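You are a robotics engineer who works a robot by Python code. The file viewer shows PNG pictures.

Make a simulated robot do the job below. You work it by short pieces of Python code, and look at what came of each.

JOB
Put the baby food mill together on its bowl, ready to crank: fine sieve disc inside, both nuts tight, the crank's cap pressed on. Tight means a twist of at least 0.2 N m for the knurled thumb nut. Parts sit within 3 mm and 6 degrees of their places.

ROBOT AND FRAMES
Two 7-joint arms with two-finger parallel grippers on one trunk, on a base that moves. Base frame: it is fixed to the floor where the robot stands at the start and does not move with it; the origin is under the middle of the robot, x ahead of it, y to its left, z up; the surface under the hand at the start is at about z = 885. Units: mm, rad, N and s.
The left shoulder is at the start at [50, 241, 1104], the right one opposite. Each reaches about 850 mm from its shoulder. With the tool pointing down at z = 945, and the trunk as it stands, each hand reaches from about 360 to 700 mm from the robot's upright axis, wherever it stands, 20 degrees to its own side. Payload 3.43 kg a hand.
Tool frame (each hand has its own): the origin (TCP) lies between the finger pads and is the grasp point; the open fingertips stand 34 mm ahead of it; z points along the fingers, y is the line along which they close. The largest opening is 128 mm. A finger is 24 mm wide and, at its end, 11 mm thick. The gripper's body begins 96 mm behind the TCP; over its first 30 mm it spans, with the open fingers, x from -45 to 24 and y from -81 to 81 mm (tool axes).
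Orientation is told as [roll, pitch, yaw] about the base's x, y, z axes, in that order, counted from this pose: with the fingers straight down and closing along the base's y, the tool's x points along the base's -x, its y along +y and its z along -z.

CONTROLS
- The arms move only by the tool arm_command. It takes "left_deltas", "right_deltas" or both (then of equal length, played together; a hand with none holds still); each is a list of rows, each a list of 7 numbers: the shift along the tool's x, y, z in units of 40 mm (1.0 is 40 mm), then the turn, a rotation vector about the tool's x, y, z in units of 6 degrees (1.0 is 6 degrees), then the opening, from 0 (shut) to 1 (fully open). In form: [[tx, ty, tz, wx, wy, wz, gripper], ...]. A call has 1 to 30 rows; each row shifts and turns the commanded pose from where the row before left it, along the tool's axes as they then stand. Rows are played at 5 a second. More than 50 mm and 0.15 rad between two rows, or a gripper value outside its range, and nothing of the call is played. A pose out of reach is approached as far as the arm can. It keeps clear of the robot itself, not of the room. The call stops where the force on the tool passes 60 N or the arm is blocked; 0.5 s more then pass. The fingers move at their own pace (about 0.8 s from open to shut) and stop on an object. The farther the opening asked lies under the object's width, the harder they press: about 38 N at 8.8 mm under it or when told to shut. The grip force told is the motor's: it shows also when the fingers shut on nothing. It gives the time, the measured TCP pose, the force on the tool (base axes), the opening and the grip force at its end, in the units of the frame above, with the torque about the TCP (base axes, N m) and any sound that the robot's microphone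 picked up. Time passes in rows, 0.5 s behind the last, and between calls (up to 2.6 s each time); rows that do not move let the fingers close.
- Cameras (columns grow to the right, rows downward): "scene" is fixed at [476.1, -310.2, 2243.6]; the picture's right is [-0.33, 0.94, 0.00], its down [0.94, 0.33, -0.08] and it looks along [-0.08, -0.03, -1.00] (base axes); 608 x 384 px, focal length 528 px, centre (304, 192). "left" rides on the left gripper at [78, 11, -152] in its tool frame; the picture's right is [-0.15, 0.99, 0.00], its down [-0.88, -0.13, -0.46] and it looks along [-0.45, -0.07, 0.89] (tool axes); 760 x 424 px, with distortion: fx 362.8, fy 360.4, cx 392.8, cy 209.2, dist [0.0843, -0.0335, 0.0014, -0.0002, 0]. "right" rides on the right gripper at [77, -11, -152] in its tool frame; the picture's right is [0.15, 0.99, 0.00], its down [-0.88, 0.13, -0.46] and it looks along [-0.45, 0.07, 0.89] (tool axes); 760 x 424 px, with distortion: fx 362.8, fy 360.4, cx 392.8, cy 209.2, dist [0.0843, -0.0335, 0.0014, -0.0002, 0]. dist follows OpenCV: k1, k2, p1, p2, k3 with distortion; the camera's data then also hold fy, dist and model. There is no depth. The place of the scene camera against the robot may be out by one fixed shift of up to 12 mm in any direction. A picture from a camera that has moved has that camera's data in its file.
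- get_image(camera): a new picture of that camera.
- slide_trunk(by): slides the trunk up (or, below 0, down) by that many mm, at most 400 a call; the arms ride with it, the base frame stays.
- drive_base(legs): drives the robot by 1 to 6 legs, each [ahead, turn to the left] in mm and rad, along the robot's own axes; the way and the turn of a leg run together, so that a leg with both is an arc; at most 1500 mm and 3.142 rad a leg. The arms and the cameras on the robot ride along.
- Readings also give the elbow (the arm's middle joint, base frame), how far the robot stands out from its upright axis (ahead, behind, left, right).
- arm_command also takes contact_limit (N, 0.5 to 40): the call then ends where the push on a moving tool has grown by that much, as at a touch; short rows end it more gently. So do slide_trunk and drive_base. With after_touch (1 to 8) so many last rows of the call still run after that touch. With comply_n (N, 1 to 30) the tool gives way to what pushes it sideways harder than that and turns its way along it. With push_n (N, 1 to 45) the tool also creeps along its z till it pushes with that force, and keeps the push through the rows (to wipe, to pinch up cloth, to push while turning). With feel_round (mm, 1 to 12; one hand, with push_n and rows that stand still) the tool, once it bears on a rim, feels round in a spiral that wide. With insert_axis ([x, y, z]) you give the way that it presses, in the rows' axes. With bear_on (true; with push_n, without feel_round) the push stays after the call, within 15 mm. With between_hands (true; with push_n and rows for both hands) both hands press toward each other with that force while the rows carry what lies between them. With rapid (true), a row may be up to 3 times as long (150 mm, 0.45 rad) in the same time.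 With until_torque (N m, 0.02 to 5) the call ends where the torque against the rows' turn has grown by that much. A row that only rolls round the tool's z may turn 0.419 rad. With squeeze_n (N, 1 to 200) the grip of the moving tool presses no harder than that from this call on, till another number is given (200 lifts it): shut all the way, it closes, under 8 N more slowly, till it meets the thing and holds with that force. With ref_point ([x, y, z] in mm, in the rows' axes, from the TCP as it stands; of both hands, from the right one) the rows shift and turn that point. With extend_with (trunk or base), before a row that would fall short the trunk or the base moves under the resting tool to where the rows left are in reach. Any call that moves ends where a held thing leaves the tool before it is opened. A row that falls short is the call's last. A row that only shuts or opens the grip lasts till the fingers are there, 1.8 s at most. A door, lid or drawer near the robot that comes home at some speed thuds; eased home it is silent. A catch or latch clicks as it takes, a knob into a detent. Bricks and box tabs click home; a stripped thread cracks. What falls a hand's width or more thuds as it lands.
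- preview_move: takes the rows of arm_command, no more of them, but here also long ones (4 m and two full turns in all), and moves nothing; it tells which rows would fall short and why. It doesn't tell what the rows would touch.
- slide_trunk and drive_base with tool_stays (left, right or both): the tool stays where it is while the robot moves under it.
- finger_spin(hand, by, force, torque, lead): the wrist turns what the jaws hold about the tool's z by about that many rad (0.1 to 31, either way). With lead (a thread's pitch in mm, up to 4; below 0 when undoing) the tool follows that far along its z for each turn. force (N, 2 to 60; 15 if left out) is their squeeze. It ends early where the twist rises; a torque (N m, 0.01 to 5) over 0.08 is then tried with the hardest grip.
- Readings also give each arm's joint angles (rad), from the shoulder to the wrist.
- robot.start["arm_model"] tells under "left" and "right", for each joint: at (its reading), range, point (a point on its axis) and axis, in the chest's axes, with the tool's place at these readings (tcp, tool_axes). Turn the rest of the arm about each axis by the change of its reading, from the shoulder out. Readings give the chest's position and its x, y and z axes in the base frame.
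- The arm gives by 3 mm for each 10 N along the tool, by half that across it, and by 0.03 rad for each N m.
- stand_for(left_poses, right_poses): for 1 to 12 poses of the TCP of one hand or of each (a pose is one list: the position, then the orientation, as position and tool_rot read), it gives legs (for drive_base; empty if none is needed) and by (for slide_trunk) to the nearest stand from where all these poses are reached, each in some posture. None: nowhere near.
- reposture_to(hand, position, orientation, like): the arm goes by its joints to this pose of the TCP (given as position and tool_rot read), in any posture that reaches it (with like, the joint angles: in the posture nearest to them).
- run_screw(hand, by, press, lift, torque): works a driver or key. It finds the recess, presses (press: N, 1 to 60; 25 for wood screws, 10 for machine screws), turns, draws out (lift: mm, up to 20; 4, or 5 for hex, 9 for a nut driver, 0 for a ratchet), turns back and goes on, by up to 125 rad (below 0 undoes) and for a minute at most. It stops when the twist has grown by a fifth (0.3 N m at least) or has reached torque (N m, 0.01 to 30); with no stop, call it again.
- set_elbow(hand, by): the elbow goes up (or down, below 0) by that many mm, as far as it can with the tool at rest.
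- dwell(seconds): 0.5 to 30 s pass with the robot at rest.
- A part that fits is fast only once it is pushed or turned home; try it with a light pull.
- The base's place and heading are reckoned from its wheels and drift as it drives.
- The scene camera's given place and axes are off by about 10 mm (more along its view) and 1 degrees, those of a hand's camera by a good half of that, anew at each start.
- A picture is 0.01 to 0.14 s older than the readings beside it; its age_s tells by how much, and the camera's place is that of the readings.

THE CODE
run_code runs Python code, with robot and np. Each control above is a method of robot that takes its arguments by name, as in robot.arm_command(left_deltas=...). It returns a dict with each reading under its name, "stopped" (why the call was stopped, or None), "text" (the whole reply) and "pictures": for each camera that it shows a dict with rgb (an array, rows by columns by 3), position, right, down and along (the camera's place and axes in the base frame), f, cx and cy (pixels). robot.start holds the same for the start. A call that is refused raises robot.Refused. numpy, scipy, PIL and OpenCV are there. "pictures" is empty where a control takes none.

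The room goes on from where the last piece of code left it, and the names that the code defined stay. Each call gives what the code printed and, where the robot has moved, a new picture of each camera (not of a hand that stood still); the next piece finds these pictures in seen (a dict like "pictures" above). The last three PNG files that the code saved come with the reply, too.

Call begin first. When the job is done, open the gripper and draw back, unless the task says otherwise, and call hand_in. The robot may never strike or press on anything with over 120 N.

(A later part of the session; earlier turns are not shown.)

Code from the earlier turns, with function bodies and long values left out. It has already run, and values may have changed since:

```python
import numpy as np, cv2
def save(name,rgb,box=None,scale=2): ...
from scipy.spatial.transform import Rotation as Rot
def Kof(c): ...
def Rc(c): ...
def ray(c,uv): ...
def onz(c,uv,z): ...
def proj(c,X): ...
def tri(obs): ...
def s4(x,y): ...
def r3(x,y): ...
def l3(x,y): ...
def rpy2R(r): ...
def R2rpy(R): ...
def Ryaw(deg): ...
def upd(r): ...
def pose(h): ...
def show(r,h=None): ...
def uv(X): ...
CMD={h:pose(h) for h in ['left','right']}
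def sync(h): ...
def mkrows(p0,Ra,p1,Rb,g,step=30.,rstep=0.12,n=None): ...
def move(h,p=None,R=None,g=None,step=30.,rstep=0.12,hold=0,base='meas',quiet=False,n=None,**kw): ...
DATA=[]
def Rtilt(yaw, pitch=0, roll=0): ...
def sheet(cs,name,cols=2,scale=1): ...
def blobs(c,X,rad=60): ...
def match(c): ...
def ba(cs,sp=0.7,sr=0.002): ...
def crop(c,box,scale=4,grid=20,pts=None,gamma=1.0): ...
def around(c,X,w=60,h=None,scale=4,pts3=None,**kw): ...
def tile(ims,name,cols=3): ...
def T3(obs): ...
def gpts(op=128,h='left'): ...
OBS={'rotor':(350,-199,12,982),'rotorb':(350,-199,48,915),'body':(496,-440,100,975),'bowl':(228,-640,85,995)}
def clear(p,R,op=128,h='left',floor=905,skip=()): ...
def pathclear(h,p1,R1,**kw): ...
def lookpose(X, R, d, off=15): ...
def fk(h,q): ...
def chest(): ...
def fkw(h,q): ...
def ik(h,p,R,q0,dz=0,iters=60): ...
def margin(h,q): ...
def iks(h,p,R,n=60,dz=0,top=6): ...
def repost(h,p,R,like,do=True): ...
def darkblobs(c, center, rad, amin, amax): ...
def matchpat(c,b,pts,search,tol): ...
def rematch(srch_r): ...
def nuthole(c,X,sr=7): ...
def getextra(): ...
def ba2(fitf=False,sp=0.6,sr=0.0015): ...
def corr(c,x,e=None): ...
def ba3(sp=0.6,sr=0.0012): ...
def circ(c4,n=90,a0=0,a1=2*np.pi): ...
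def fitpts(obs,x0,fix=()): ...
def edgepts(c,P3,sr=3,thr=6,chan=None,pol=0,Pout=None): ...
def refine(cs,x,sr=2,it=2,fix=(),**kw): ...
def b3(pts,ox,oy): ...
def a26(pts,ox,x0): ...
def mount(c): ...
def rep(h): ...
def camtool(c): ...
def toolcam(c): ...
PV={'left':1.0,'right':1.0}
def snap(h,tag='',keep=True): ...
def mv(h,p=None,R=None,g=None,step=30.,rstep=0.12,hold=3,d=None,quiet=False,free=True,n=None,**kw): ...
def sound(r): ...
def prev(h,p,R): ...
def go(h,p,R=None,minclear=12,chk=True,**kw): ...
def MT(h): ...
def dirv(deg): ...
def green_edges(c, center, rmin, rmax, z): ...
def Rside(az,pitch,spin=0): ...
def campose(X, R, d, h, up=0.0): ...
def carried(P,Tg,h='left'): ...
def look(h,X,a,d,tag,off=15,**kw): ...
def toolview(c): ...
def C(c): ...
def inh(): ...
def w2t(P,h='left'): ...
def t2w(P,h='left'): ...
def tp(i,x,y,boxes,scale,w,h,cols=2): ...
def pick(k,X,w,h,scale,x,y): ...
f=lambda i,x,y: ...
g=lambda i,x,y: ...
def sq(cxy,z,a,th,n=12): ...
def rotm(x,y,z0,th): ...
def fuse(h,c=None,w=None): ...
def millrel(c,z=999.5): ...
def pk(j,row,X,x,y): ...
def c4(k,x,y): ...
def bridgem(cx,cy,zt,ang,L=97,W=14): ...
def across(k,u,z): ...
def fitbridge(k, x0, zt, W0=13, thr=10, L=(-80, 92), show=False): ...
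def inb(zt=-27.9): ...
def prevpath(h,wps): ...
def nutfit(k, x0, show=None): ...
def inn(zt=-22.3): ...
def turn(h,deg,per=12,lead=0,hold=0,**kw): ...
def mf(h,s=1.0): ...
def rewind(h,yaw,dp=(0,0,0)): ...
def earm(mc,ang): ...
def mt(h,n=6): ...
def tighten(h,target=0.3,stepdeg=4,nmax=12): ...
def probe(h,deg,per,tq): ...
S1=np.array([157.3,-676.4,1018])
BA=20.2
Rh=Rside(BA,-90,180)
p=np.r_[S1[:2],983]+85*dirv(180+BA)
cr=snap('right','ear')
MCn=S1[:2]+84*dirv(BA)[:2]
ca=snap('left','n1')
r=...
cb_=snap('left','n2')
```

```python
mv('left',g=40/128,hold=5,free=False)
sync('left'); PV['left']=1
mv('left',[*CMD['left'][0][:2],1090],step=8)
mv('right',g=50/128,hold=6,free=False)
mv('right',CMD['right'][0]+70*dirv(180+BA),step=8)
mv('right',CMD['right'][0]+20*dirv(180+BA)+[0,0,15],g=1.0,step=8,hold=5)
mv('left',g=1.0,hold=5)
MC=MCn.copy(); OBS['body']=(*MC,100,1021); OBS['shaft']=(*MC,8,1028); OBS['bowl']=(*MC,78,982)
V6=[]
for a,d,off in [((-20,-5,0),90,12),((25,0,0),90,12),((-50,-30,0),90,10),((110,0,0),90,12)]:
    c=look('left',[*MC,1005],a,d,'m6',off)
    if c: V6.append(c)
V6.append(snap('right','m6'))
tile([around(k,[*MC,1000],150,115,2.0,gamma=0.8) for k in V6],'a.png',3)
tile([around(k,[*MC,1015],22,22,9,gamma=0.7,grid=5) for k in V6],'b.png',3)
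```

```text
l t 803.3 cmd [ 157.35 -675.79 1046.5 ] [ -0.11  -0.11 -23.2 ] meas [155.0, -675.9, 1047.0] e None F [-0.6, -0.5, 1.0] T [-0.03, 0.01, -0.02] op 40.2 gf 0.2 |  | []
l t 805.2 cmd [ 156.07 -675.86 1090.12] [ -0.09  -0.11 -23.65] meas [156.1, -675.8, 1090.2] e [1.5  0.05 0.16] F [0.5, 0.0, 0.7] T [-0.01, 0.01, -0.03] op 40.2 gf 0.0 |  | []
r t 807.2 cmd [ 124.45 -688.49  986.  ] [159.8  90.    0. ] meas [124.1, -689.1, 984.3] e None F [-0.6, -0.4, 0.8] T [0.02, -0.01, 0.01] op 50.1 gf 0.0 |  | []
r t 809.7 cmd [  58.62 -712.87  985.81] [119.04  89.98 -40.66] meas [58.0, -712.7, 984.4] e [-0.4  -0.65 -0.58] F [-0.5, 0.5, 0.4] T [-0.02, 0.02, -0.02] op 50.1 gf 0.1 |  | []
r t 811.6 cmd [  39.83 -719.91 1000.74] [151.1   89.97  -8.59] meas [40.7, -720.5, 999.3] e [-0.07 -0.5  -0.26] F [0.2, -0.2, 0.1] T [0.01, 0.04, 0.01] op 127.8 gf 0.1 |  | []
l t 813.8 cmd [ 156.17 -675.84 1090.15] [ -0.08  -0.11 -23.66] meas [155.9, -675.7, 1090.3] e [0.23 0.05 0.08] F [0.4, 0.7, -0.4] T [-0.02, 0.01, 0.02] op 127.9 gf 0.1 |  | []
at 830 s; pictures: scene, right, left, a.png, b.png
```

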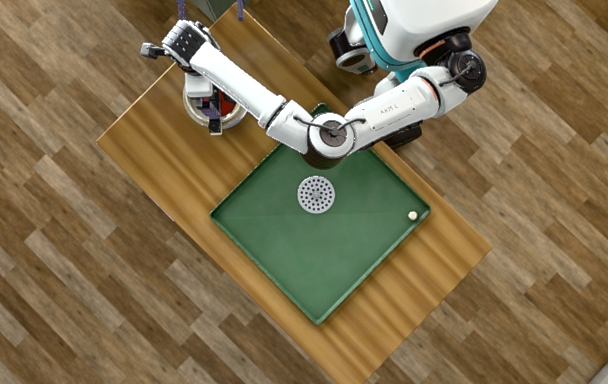

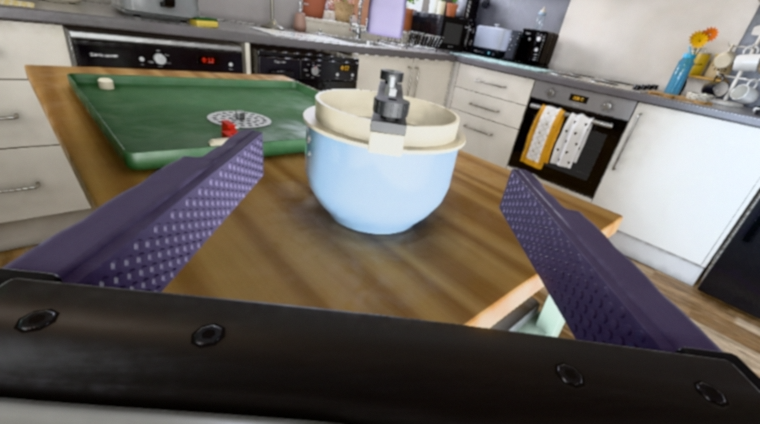

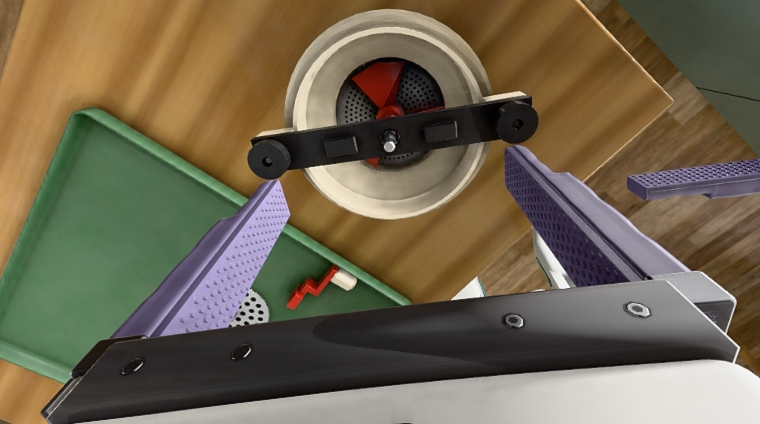

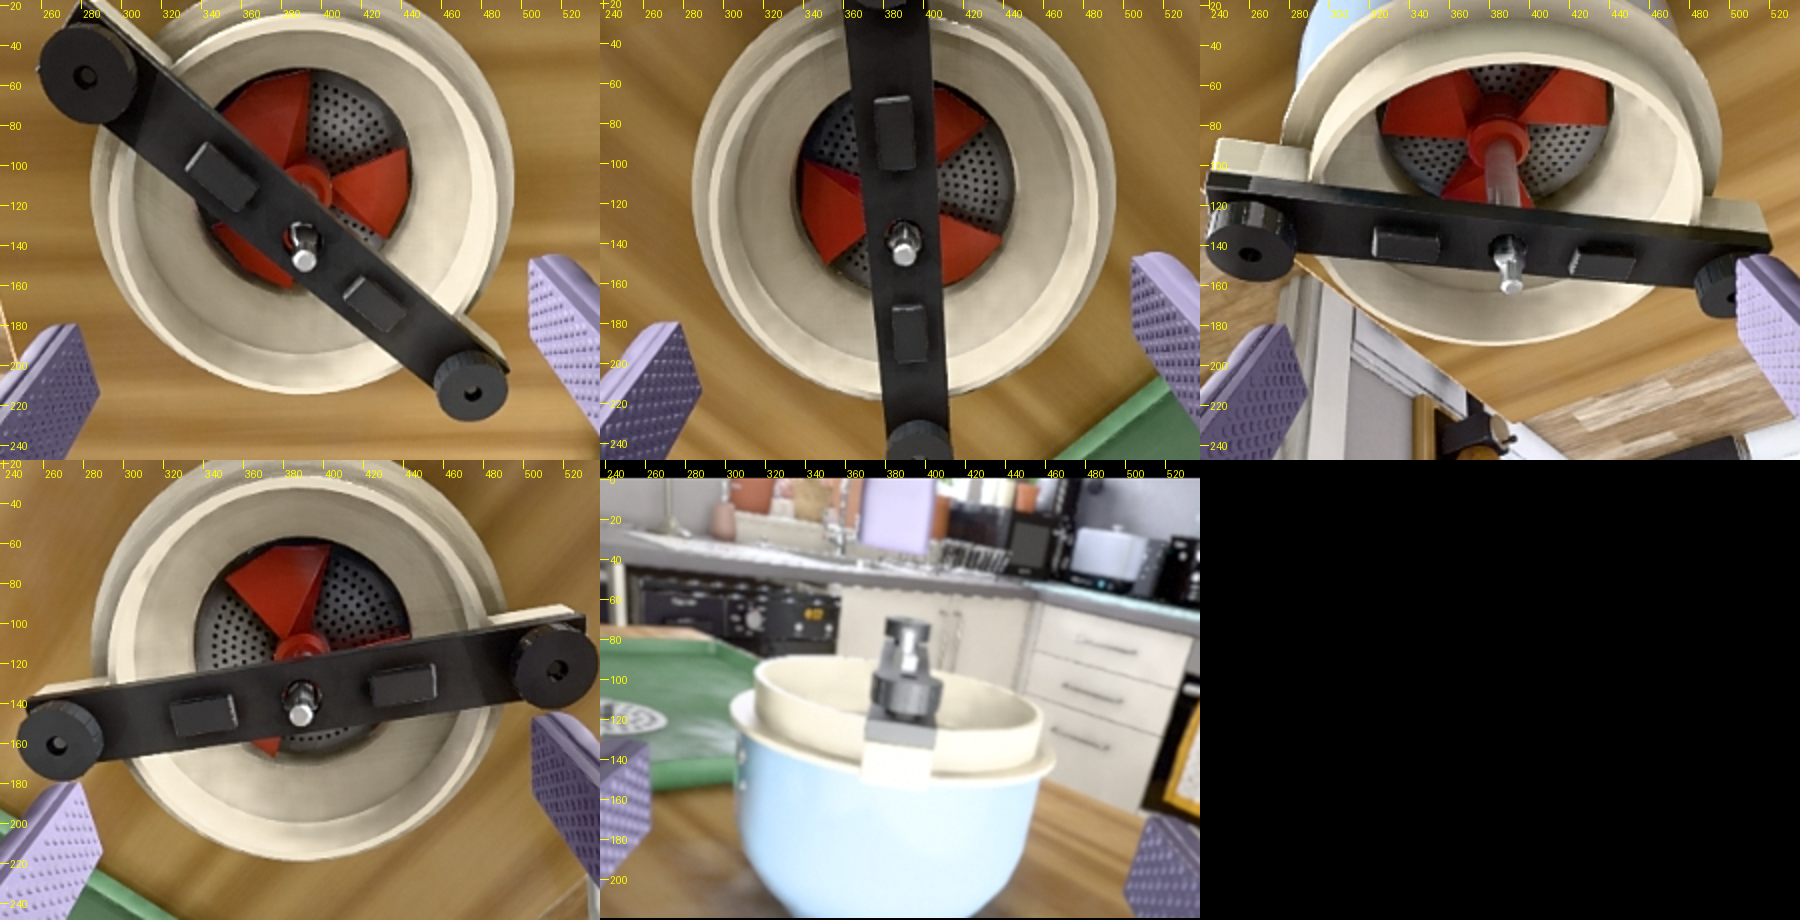

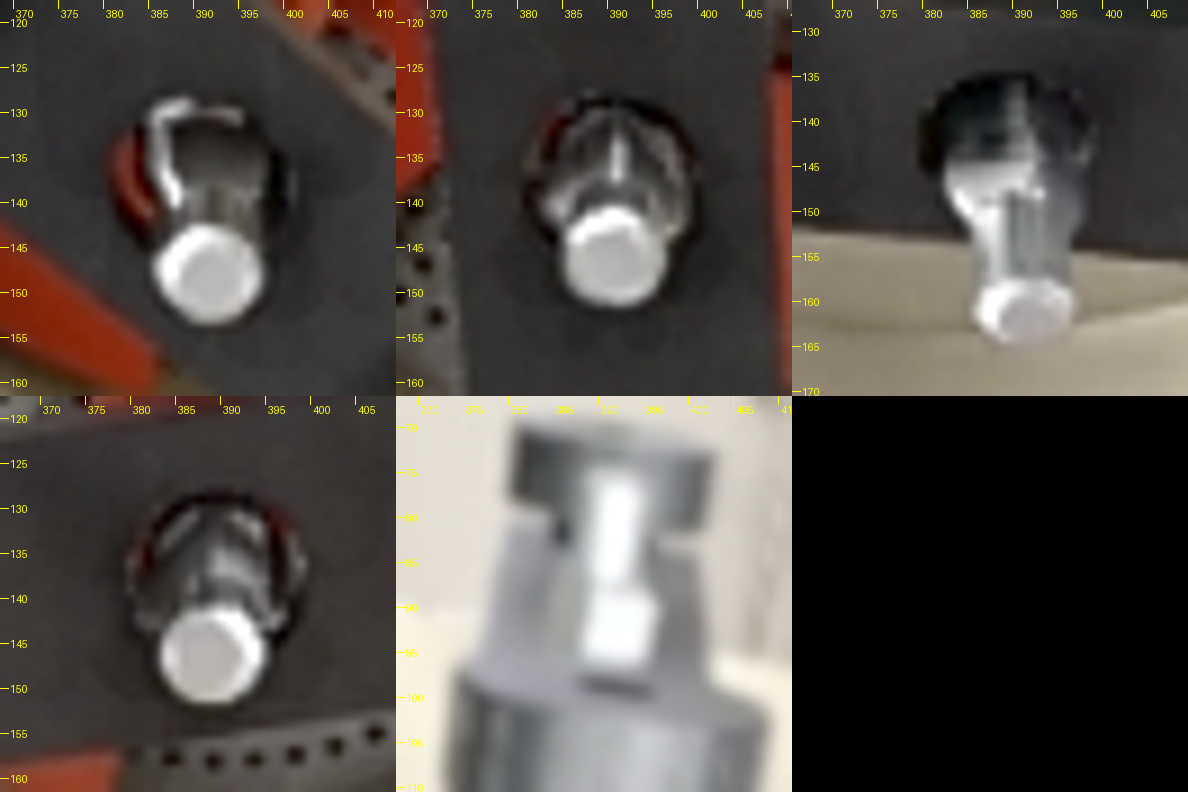

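```python
xr,e=refine(V6[:4],np.r_[MC,999.5,68.8],3,4,fix=(3,),thr=40); print(xr,e)
tt=T3([pick(V6[0],[*MC,1015],22,22,9,210,281),pick(V6[1],[*MC,1015],22,22,9,615-396,263),pick(V6[2],[*MC,1015],22,22,9,1026-792,320),pick(V6[3],[*MC,1015],22,22,9,210,660-396)]); print(tt)
g=lambda i,x,y: pick(V6[i],[*MC,1000],150,115,2,x-600*(i%3),y-460*(i//3))
for i,x,y in [(0,310,70),(1,987,120),(1,804,160),(3,330,547),(2,1381,134),(0,400,237),(1,947,287)]:
    k,u=g(i,x,y); X=onz(C(k),u,939.4)-np.r_[xr[:2],0]; print(i,'r %.1f az %.1f'%(np.hypot(*X[:2]),np.degrees(np.arctan2(X[1],X[0]))))
# crank, from the close views taken earlier
def ck(i,x,y):
    j=[10,11,12,13][i]; b=(320,95) if i<3 else (255,210)
    return (DATA[j],(b[0]+(x-750*(i%2))/5-.5,b[1]+(y-450*(i//2))/5-.5))
CK={}
for nm,o in {'hub end top':[(0,694,299),(1,1423,328),(2,704,715),(3,1389,735)],'hub end bot':[(0,704,369),(1,1430,372),(2,718,790),(3,1402,795)],
 'hub in top':[(0,524,334),(1,1263,356),(2,530,753),(3,1237,764)],'hub in bot':[(0,538,405),(1,1273,403),(2,546,830),(3,1255,825)],
 'riser top':[(0,435,243),(1,1179,283),(2,438,672),(3,1156,684)],'riser bot':[(0,409,396),(1,1153,390),(2,413,836),(3,1142,815)],
 'arm end bot':[(0,106,357),(1,869,374),(2,106,797),(3,862,782)],'arm end top':[(0,93,316),(1,856,343),(2,96,752),(3,854,742)]}.items():
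    CK[nm],e=T3([ck(*a) for a in o]); print(nm,CK[nm],np.abs(e).max())
```

```text
[ 236.39 -646.78 1000.37   68.79] 0.32431638196572976
(array([ 236.4 , -646.54, 1027.42]), array([ 0.7, -1.3, -0.6,  0.5, -1. ,  0.5, -0.8, -0. ]))
0 r 44.2 az 148.0
1 r 45.6 az 148.1
1 r 44.6 az -92.8
3 r 44.6 az -93.5
2 r 45.3 az -143.2
0 r 50.0 az 31.6
1 r 46.1 az 41.2
hub end top [ 307.4  -379.73  910.76] 0.5
hub end bot [ 316.09 -383.93  910.46] 0.4
hub in top [ 297.72 -399.59  910.46] 0.2
hub in bot [ 306.81 -403.94  910.27] 0.3
riser top [ 282.13 -402.23  906.37] 0.3
riser bot [ 296.84 -417.74  905.97] 0.1
arm end bot [ 267.77 -446.28  905.59] 0.4
arm end top [ 262.48 -443.65  904.98] 0.3
at 830 s; pictures: none, as the robot has not moved
```

```python
MC=np.array([236.4,-646.7]); THS=56.4
def crankm():
    def box(x0,x1,y,z0,z1):
        E=[]
        for (a,b) in [((x0,y,z0),(x1,y,z0)),((x0,y,z1),(x1,y,z1)),((x0,-y,z0),(x1,-y,z0)),((x0,-y,z1),(x1,-y,z1)),((x0,y,z0),(x0,y,z1)),((x1,y,z0),(x1,y,z1)),((x0,-y,z0),(x0,-y,z1)),((x1,-y,z0),(x1,-y,z1)),((x0,y,z0),(x0,-y,z0)),((x1,y,z0),(x1,-y,z0)),((x0,y,z1),(x0,-y,z1)),((x1,y,z1),(x1,-y,z1))]:
            E.append(np.linspace(a,b,max(3,int(np.linalg.norm(np.subtract(a,b))/1.5))))
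        return np.vstack(E)
    return [box(-11,11,11,0,10),np.vstack([box(11,28,6,2,8),box(20.5,28,6,8,16),box(20.5,66,6,16,22)]),np.vstack([circ([58,0,23.5,11],40),circ([58,0,49,11],40),circ([58,0,53,7],30)]),sq([0,0],10,8.6,0,6)]
def lying(o,az):
    X=dirv(az); Z=dirv(az-90); Y=np.cross(Z,X); return np.array(o,float),np.stack([X,Y,Z],1)
def place(ms,T): return [m@T[1].T+T[0] for m in ms]
Tc=lying([311.45,-393.9,899.7],244); print(Tc[1])
hub=Tc[0]+5*Tc[1][:,2]
go('left',[300,-450,1085],Ryaw(64),g=40/128,chk=False)
go('left',[hub[0],hub[1],965],Ryaw(64),step=15)
upd(robot.dwell(seconds=0.5)); c=snap('left','crankpre')
tile([around(k,Tc[0]+Tc[1]@[30,0,20],85,75,4.5,pts3=place(crankm(),Tc)) for k in (DATA[11],c)],'a.png',2)
```

```text
[[-0.44  0.   -0.9 ]
 [-0.9   0.    0.44]
 [ 0.    1.    0.  ]]
l t 831.9 cmd [ 300.17 -449.82 1085.2 ] [ 0.08 -0.03 63.96] meas [300.0, -450.4, 1085.0] e [0.44 0.47 0.51] F [-0.7, -0.5, -0.1] T [-0.01, 0.0, 0.01] op 40.0 gf 0.0 |  | []
l t 834.4 cmd [ 306.99 -391.66  964.39] [ 0.07 -0.02 64.  ] meas [307.1, -392.3, 963.5] e [ 0.1   0.13 -1.65] F [0.5, 0.6, -0.6] T [0.01, -0.01, 0.0] op 40.0 gf 0.0 |  | []
at 835 s; pictures: scene, left, a.png
```

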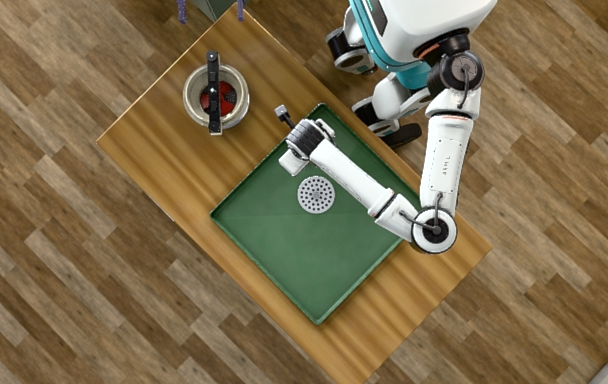

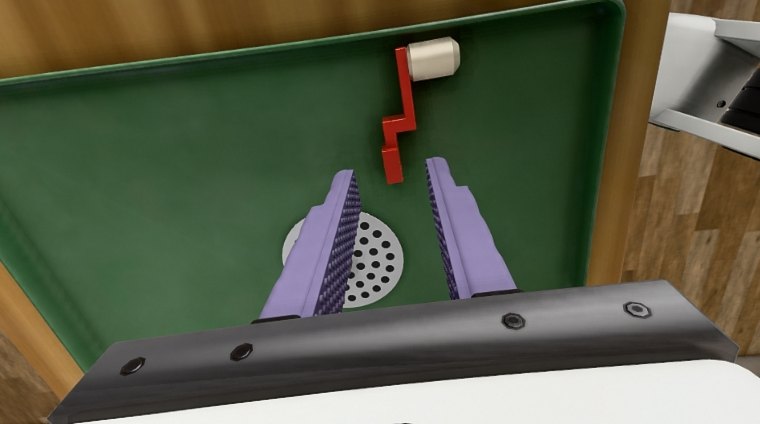

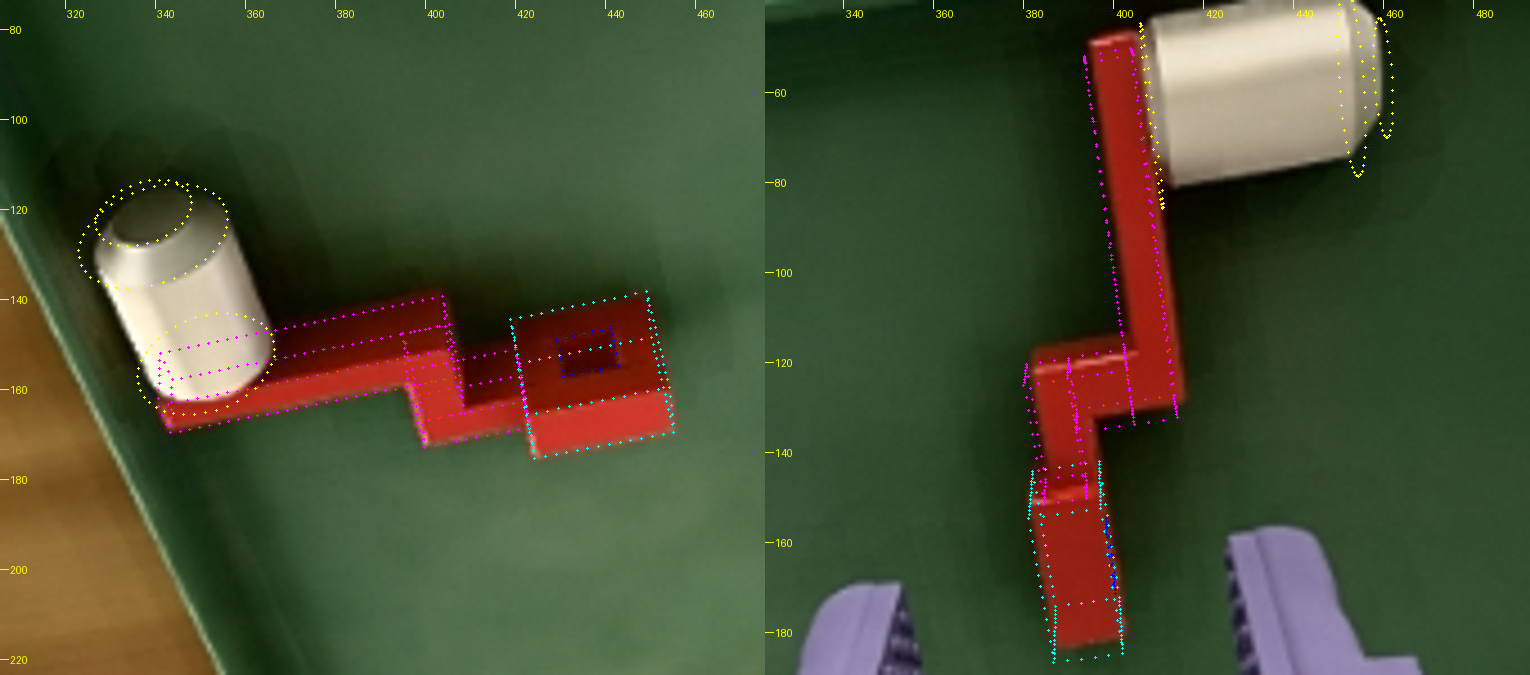

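```python
p=t2w([-1.5,0.3,0])
mv('left',[p[0],p[1],945],Ryaw(64),g=26/128,step=8)
r=mv('left',[p[0],p[1],926.5],step=2,contact_limit=4,free=False)
mv('left',g=0,hold=7,free=False); Tg=CMD['left']
c0=snap('left','crankgrip')
mv('left',d=[0,0,8],step=3)
mv('left',d=[0,0,32],step=8)
c1=snap('left','crankgrip')
tile([crop(k,(320,20,520,220),3.5) for k in (c0,c1)],'a.png',2)
```

```text
l t 836.2 cmd [ 306.1  -392.96  944.85] [ 0.07 -0.02 63.97] meas [306.8, -391.9, 944.4] e [ 0.12 -0.29 -0.51] F [0.4, -0.1, 0.5] T [-0.03, -0.04, 0.02] op 26.2 gf 0.0 |  | []
l t 839.0 cmd [ 306.07 -392.88  926.5 ] [ 0.07 -0.02 63.97] meas [306.1, -393.2, 926.3] e None F [0.4, -0.4, 0.0] T [0.02, -0.01, -0.01] op 26.2 gf 0.0 |  | []
l t 841.2 cmd [ 306.07 -392.88  926.5 ] [ 0.07 -0.02 63.97] meas [306.1, -393.2, 926.5] e None F [0.4, 1.4, -0.4] T [-0.02, 0.01, -0.02] op 9.4 gf 38.2 |  | []
l t 842.5 cmd [ 306.11 -393.19  934.37] [-0.04  0.07 63.94] meas [306.8, -393.3, 933.9] e [ 0.15 -1.16 -0.5 ] F [-0.4, -0.5, -1.2] T [0.02, 0.03, -0.02] op 9.4 gf 38.2 |  | []
l t 844.0 cmd [ 305.85 -393.3   966.55] [-0.08  0.11 63.98] meas [305.2, -393.7, 967.4] e [-1.09 -0.46  0.8 ] F [0.6, 0.0, -1.5] T [0.02, -0.03, 0.0] op 9.4 gf 38.1 |  | []
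at 844 s; pictures: scene, right, left, a.png
```

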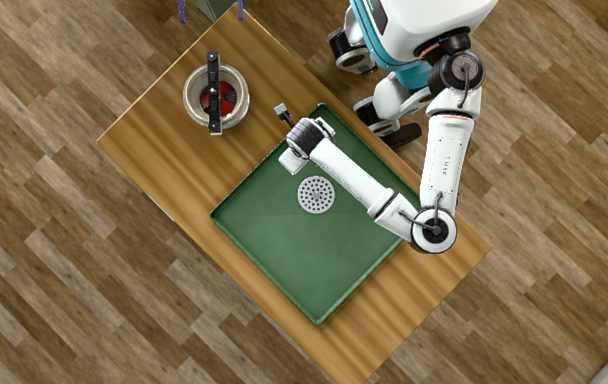

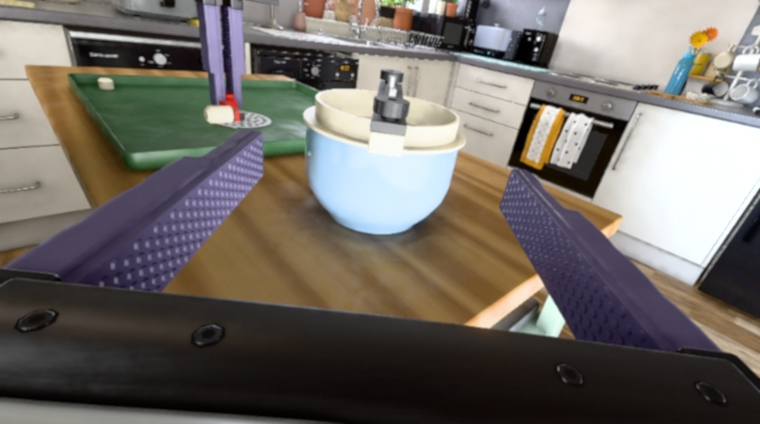

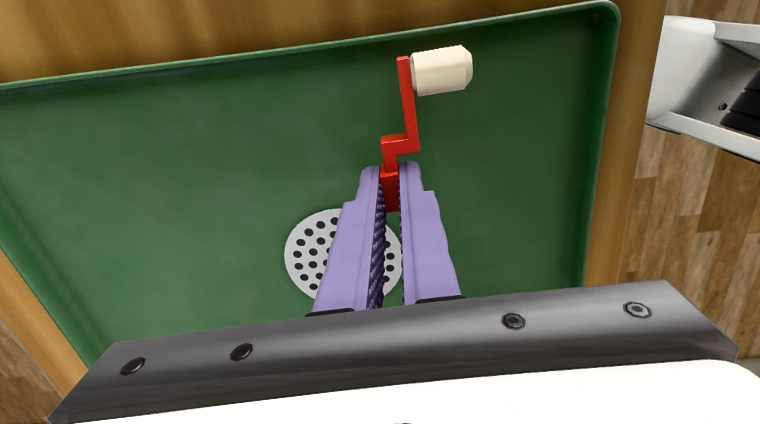

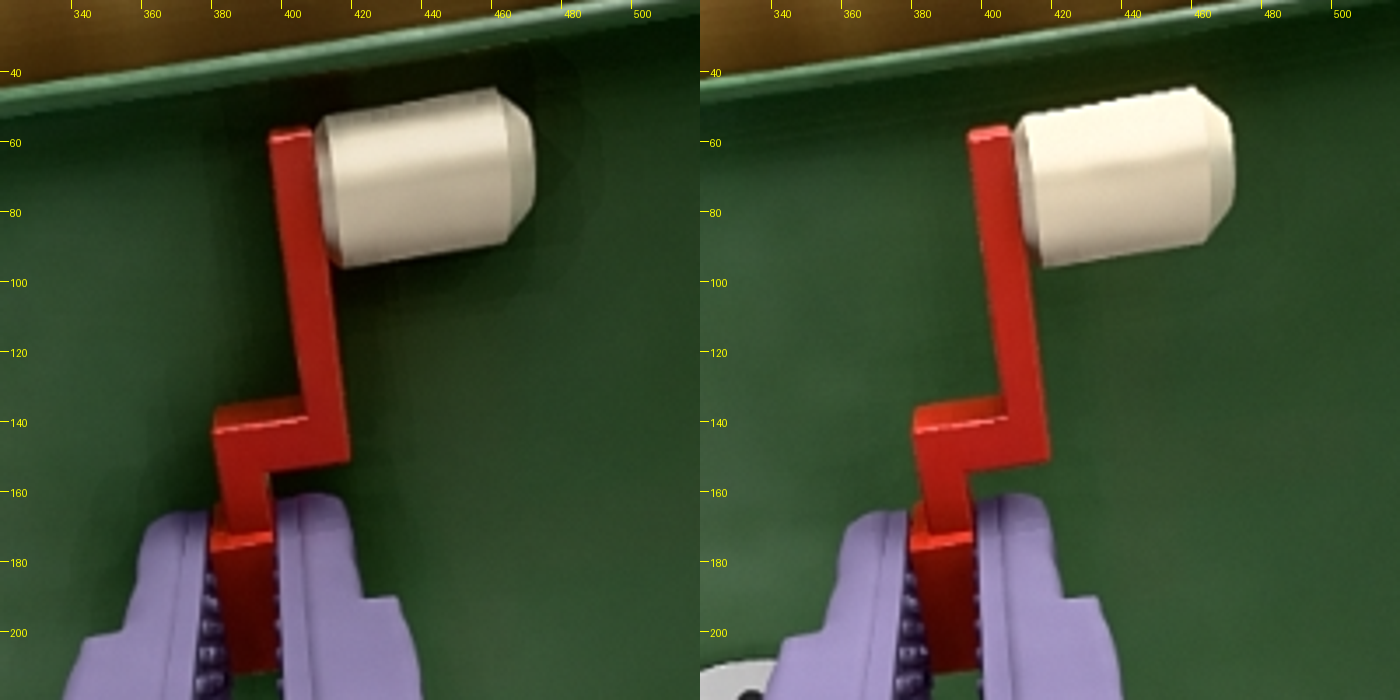

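```python
go('left',[527,-375,966],Ryaw(64),step=12,chk=False)
mv('left',[527,-375,932],Ryaw(64),step=6)
r=mv('left',[527,-375,922],step=1,contact_limit=3,free=False)
mv('left',g=30/128,hold=6,free=False)
mv('left',d=[0,0,40],step=8)
upd(robot.dwell(seconds=0.5)); c=snap('left','crank2')
Tc=lying([527,-375,899.7]-5*dirv(154)+0.0*dirv(64),244)
G=np.array([[0,-1,1],[-2**.5,0,0],[0,-1,-1]]).T/2**.5; Gp=np.array([58.5,22.5,57.5])
def toolfor(T): return T[0]+T[1]@Gp, T[1]@G
def upright(o,az): return np.array(o,float),Rot.from_euler('z',az,degrees=True).as_matrix()
pp,Rp=toolfor(Tc); pq,Rq=toolfor(upright([*MC,1007],THS-90))
print(pp,np.degrees(R2rpy(Rp)),pq,np.degrees(R2rpy(Rq)))
print(prevpath('left',[(pp+[0,0,70],Rp),(pp,Rp),(pp+[0,0,120],Rp),([400,-500,1100],Ryaw(20)),(pq+[0,0,40],Rq),(pq,Rq)]))
tile([around(c,Tc[0]+Tc[1]@[30,0,20],85,85,4.5,pts3=place(crankm(),Tc))],'a.png',1)
```

```text
l t 848.5 cmd [ 527.12 -375.04  966.06] [-0.14 -0.12 63.97] meas [527.8, -375.3, 967.4] e [ 0.27 -0.09  0.15] F [-0.3, 0.3, -0.9] T [0.02, -0.01, -0.01] op 9.4 gf 37.9 |  | []
l t 850.4 cmd [ 527.22 -375.14  932.43] [ 0.04  0.02 63.94] meas [527.1, -375.0, 934.3] e [ 0.71 -0.44  1.35] F [0.1, 0.0, 0.6] T [-0.01, -0.02, 0.02] op 9.4 gf 37.6 |  | []
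l t 853.0 cmd [ 527.09 -375.06  926.33] [ 0.04  0.02 63.94] meas [528.5, -375.0, 926.3] e None F [-0.4, 0.0, -0.5] T [0.0, 0.02, -0.04] op 9.4 gf 37.8 | stopped in row 11 (left hand): the force on the tool changed by as much as was asked; the  | []
l t 855.0 cmd [ 527.09 -375.06  926.33] [ 0.04  0.02 63.94] meas [528.5, -375.0, 926.3] e None F [-0.9, 0.5, 0.1] T [0.02, 0.01, -0.05] op 30.6 gf 0.0 |  | []
l t 856.7 cmd [ 527.64 -374.89  965.94] [ 0.11  0.09 63.89] meas [527.4, -374.5, 966.0] e [ 1.03  0.32 -0.72] F [0.0, 0.6, 0.6] T [0.01, 0.01, 0.0] op 30.6 gf 0.0 |  | []
[ 454.17 -404.56  922.2 ] [  0. -45. -26.] [ 297.58 -660.33 1064.5 ] [-0.  45.  56.4]
(14, 'every row is in reach')
at 857 s; pictures: scene, right, left, a.png
```

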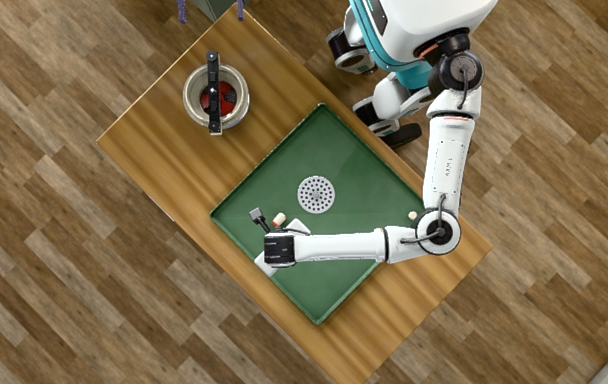

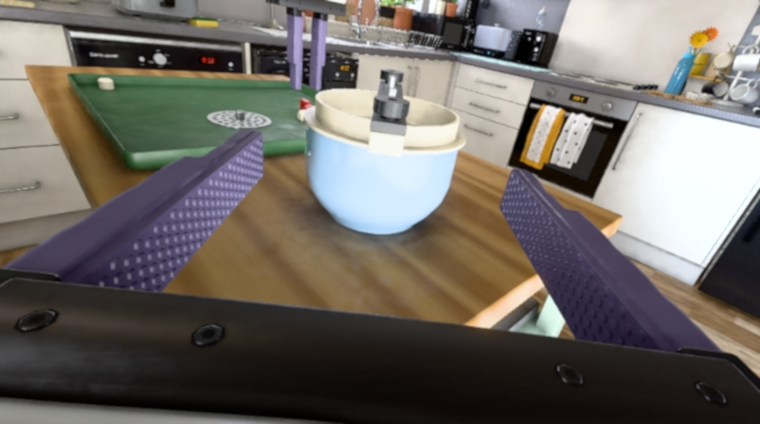

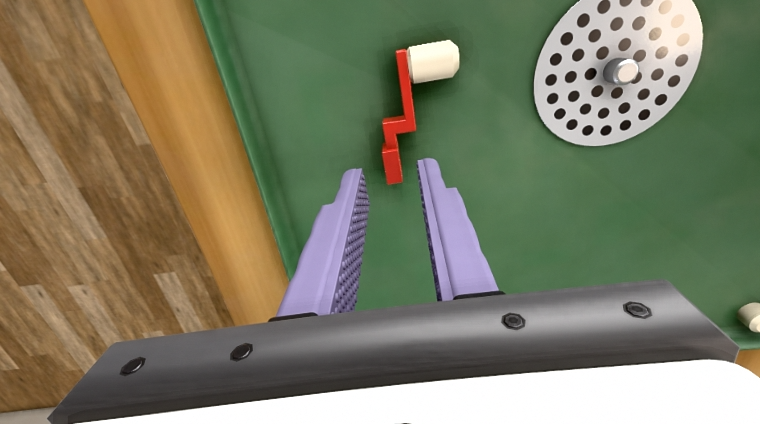

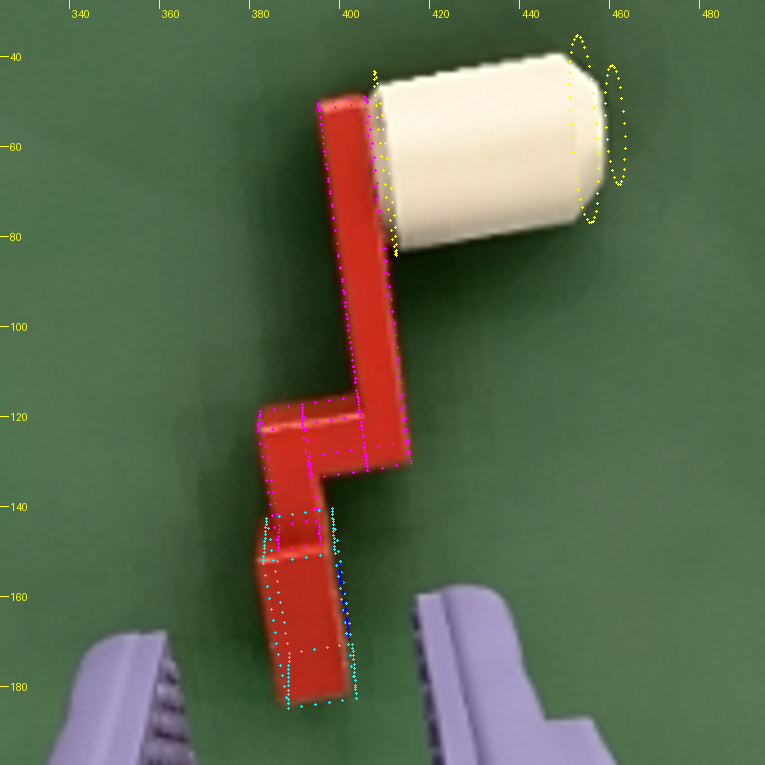

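```python
Gp=np.array([58.0,23.5,56.5])
Tc=(Tc[0]-0.4*Tc[1][:,2],Tc[1])
pp,Rp=toolfor(Tc)
mv('left',d=[0,0,40],step=15,g=42/128)
go('left',pp-50*Rp[:,2]+[0,0,30],Rp,chk=False,step=15)
mv('left',pp-35*Rp[:,2],Rp,step=8)
upd(robot.dwell(seconds=0.5)); c=snap('left','crank3')
def crankm():
    def box(x0,x1,y,z0,z1):
        E=[]
        for (a,b) in [((x0,y,z0),(x1,y,z0)),((x0,y,z1),(x1,y,z1)),((x0,-y,z0),(x1,-y,z0)),((x0,-y,z1),(x1,-y,z1)),((x0,y,z0),(x0,y,z1)),((x1,y,z0),(x1,y,z1)),((x0,-y,z0),(x0,-y,z1)),((x1,-y,z0),(x1,-y,z1)),((x0,y,z0),(x0,-y,z0)),((x1,y,z0),(x1,-y,z0)),((x0,y,z1),(x0,-y,z1)),((x1,y,z1),(x1,-y,z1))]:
            E.append(np.linspace(a,b,max(3,int(np.linalg.norm(np.subtract(a,b))/1.5))))
        return np.vstack(E)
    return [box(-11,11,11,0,10),np.vstack([box(11,28,6,2,8),box(20.5,28,6,8,16),box(20.5,66,6,16,22)]),np.vstack([circ([58,0,24.5,10],40),circ([58,0,48,10],40),circ([58,0,52,6],30)]),sq([0,0],10,8.6,0,6)]
tile([around(c,Tc[0]+Tc[1]@[30,0,20],100,75,5,pts3=place(crankm(),Tc))],'a.png',1)
```

```text
l t 858.5 cmd [ 527.64 -374.64 1006.34] [ 0.12  0.12 63.87] meas [527.9, -373.8, 1006.2] e [0.01 0.67 1.1 ] F [-0.8, -0.3, 0.5] T [0.02, 0.01, 0.0] op 42.3 gf 0.0 |  | []
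l t 862.2 cmd [ 423.71 -389.    988.41] [  0.02 -45.03 -25.89] meas [423.2, -389.6, 989.4] e [-0.48  0.68 -0.45] F [0.5, 0.3, -0.1] T [-0.01, 0.02, 0.02] op 42.3 gf 0.0 |  | []
l t 864.1 cmd [ 433.61 -393.84  947.58] [  0.   -45.06 -25.85] meas [433.2, -393.9, 947.5] e [ 0.77  0.13 -1.35] F [-0.4, -0.1, 0.7] T [-0.02, -0.01, -0.01] op 42.3 gf 0.0 |  | []
at 866 s; pictures: scene, right, left, a.png
```

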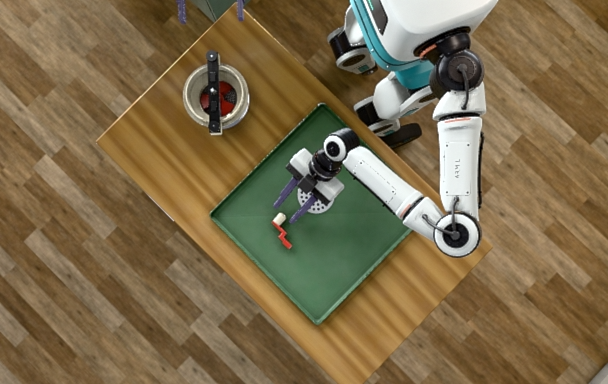

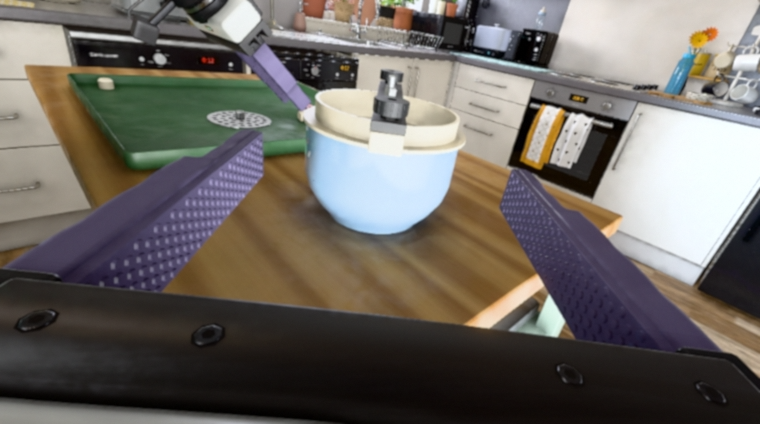

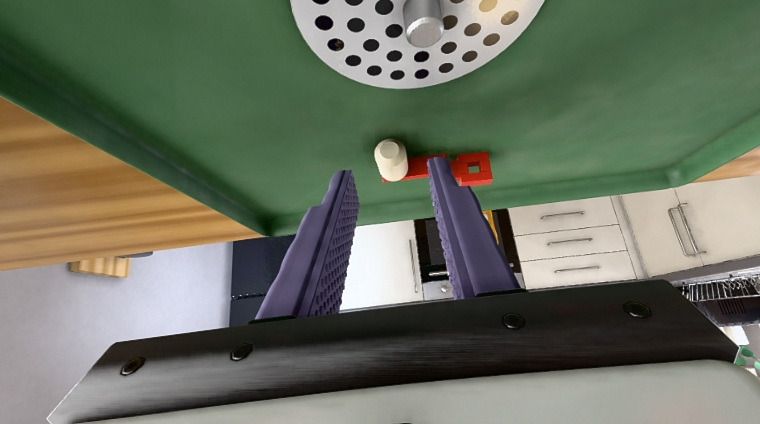

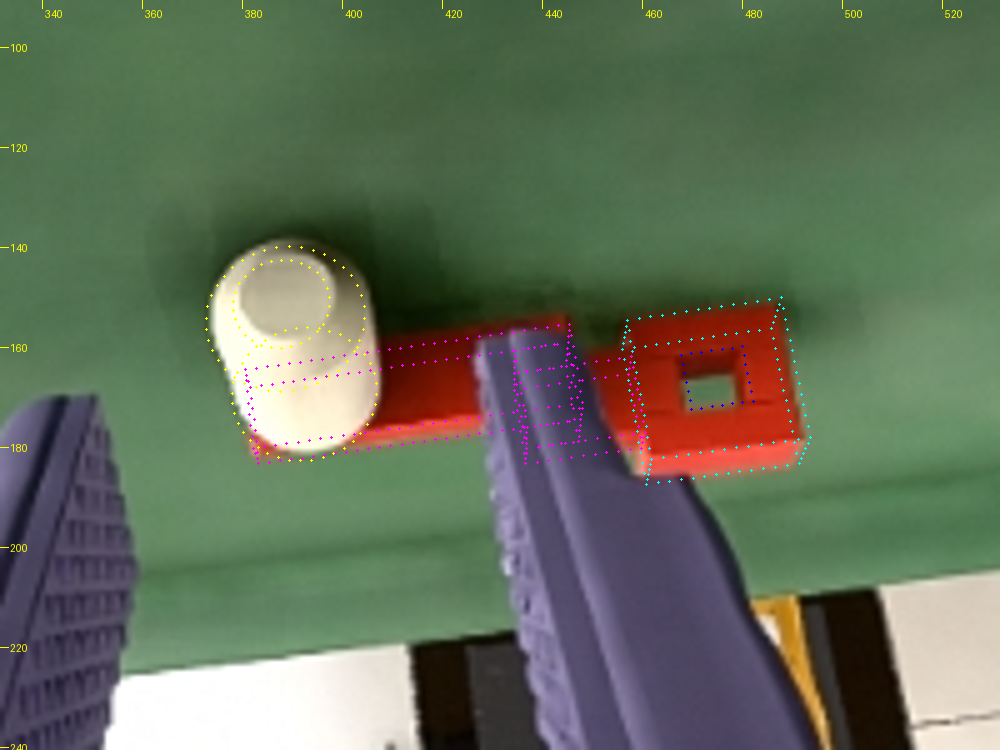

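```python
mv('left',pp-14*Rp[:,2],Rp,step=6,g=33/128)
r=mv('left',pp,Rp,step=1.2,contact_limit=3,free=False)
c0=snap('left','crank4')
mv('left',g=0,hold=7,free=False); Tg=CMD['left']
c1=snap('left','crank4')
mv('left',d=[0,0,5],step=2)
mv('left',d=[0,0,15],step=4)
upd(robot.dwell(seconds=1)); c2=snap('left','crank4')
Tin=(-G.T@Gp,G.T)   # crank in the tool frame, nominal
tile([around(toolcam(k),Tin[0]+Tin[1]@[30,0,20],90,55,4,pts3=place(crankm(),Tin)) for k in (c0,c1,c2)],'a.png',2)
```

```text
l t 867.1 cmd [ 446.95 -400.34  933.2 ] [  0.01 -45.06 -26.08] meas [446.7, -401.3, 932.7] e [0.88 0.21 0.44] F [-0.2, -0.8, -0.5] T [-0.01, 0.0, 0.01] op 33.5 gf 0.0 |  | []
l t 870.3 cmd [ 455.65 -404.73  923.2 ] [  0. -45. -26.] meas [455.1, -406.1, 924.2] e None F [-0.7, -1.0, -0.3] T [-0.01, 0.0, 0.0] op 33.5 gf 0.1 |  | []
l t 872.5 cmd [ 455.65 -404.73  923.2 ] [  0. -45. -26.] meas [455.1, -406.0, 924.2] e None F [0.4, 0.0, 0.6] T [0.02, 0.0, -0.04] op 18.2 gf 38.2 |  | []
l t 873.8 cmd [ 455.75 -404.89  928.29] [  0.01 -45.05 -26.1 ] meas [456.3, -406.7, 928.9] e [ 0.45 -0.66  0.4 ] F [-0.8, 0.6, -0.2] T [0.0, 0.03, 0.03] op 18.2 gf 38.1 |  | []
l t 875.3 cmd [ 456.04 -405.1   943.31] [  0.03 -45.09 -26.15] meas [457.3, -407.0, 943.8] e [ 1.39 -1.03  0.05] F [-0.1, 0.3, -0.4] T [0.02, 0.01, 0.01] op 18.2 gf 38.2 |  | []
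at 877 s; pictures: scene, left, a.png
```

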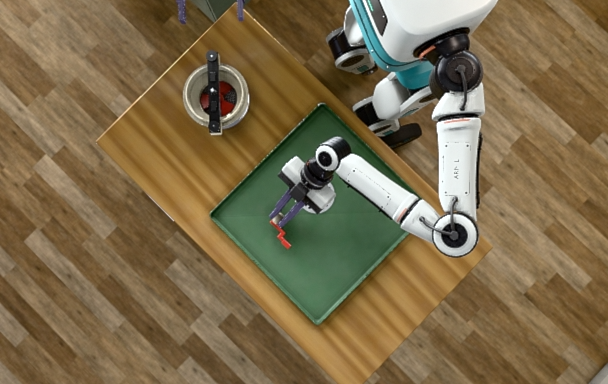

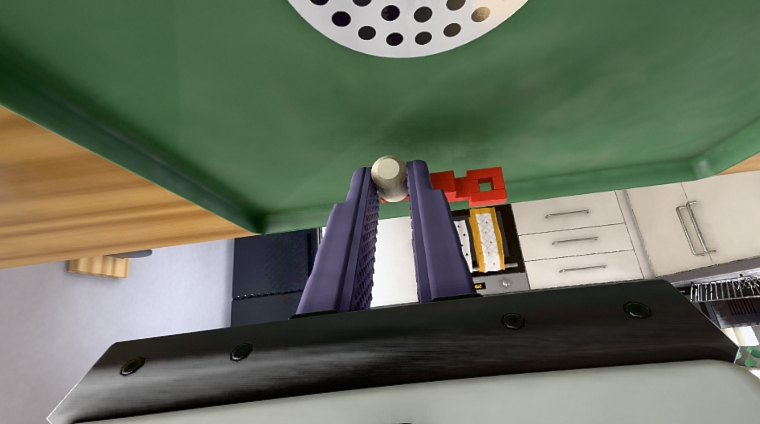

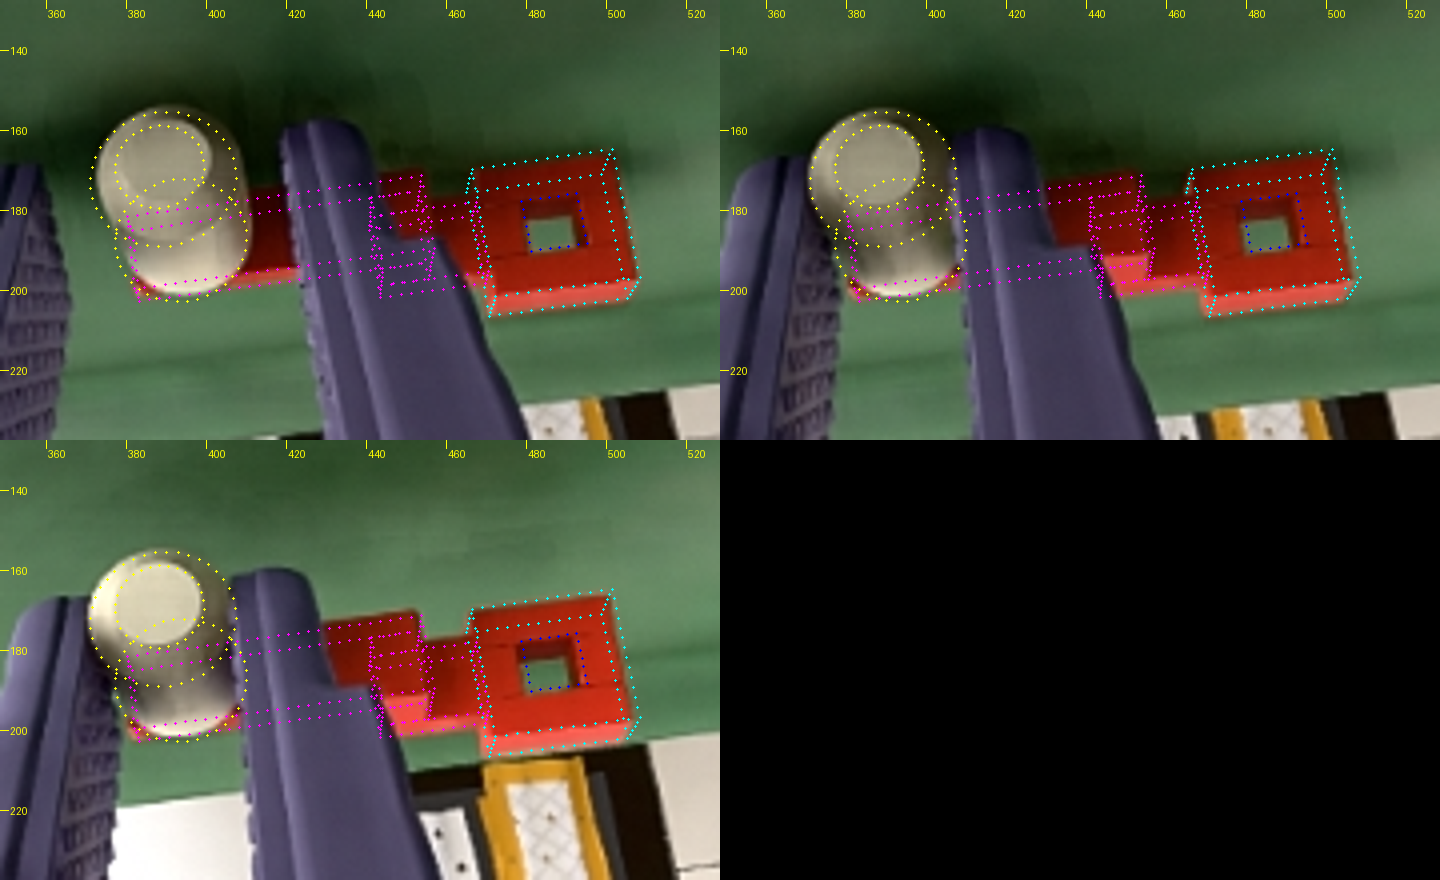

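```python
R=Rside(52,-100,180); p=campose([*MC,1015],R,320,'right',0.2); print(p)
go('right',p,R,step=15)
pq,Rq=toolfor(upright([*MC,1007],THS-90))
mv('left',[450,-420,1060],Rp,step=15)
go('left',[400,-500,1120],Rtilt(15,0),step=12,rstep=0.08,chk=False)
go('left',pq+[25,35,60],Rq,step=12,rstep=0.08,chk=False)
mv('left',pq+[0,0,40],Rq,step=8)
upd(robot.dwell(seconds=1)); c=snap('left','crank5'); cr=snap('right','crank5')
def inworld(Tin,h='left'):
    p,R=CMD[h]; return p+R@Tin[0],R@Tin[1]
Tw=inworld(Tin); print(Tw)
shaft=[circ([*MC,1026.5,3.5],24),sq(MC,1014.5,8,THS)]
tile([around(c,Tw[0],70,55,6,pts3=place(crankm(),Tw)+shaft,gamma=0.7),around(cr,Tw[0]+[15,-10,0],84,66,5,pts3=place(crankm(),Tw)+shaft)],'a.png',2)
```

```text
[ 136.63 -772.45  996.84]
Traceback (most recent call last):
  File "code104", line 3, in <module>
    go('right',p,R,step=15)
    ~~^^^^^^^^^^^^^^^^^^^^^
  File "code30", line 66, in go
    if cl_[0]<minclear: raise Exception('NOT CLEAR %s'%(cl_,))
                        ^^^^^^^^^^^^^^^^^^^^^^^^^^^^^^^^^^^^^^
Exception: NOT CLEAR (np.float64(-7.996426309469825), 'floor')
at 877 s; pictures: none, as the robot has not moved
```

```python
R=Rside(52,-93,180); p=campose([*MC,1015],R,320,'right',0.25); print(p)
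go('right',p,R,step=15)
pq,Rq=toolfor(upright([*MC,1007],THS-90))
mv('left',[450,-420,1060],Rp,step=15)
go('left',[400,-500,1120],Rtilt(15,0),step=12,rstep=0.08,chk=False)
go('left',pq+[25,35,60],Rq,step=12,rstep=0.08,chk=False)
mv('left',pq+[0,0,40],Rq,step=8)
upd(robot.dwell(seconds=1)); c=snap('left','crank5'); cr=snap('right','crank5')
def inworld(Tin,h='left'):
    p,R=CMD[h]; return p+R@Tin[0],R@Tin[1]
Tw=inworld(Tin); print(Tw)
shaft=[circ([*MC,1026.5,3.5],24),sq(MC,1014.5,8,THS)]
tile([around(c,Tw[0],70,55,6,pts3=place(crankm(),Tw)+shaft,gamma=0.7),around(cr,Tw[0]+[15,-10,0],84,66,5,pts3=place(crankm(),Tw)+shaft)],'a.png',2)
```

```text
[ 133.62 -779.69 1002.08]
Traceback (most recent call last):
  File "code105", line 3, in <module>
    go('right',p,R,step=15)
    ~~^^^^^^^^^^^^^^^^^^^^^
  File "code30", line 68, in go
    if 'every row' not in t: raise Exception('REACH '+t)
                             ^^^^^^^^^^^^^^^^^^^^^^^^^^^
Exception: REACH right hand would fall short: row 4 (row 4: the arm is stretched; short by 4.0 mm and 0.017 rad; the last pose is in reach with the trunk moved by -50.0 mm; with extend_with the robot looks for a place from which the rows are in reach)
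at 877 s; pictures: scene
```

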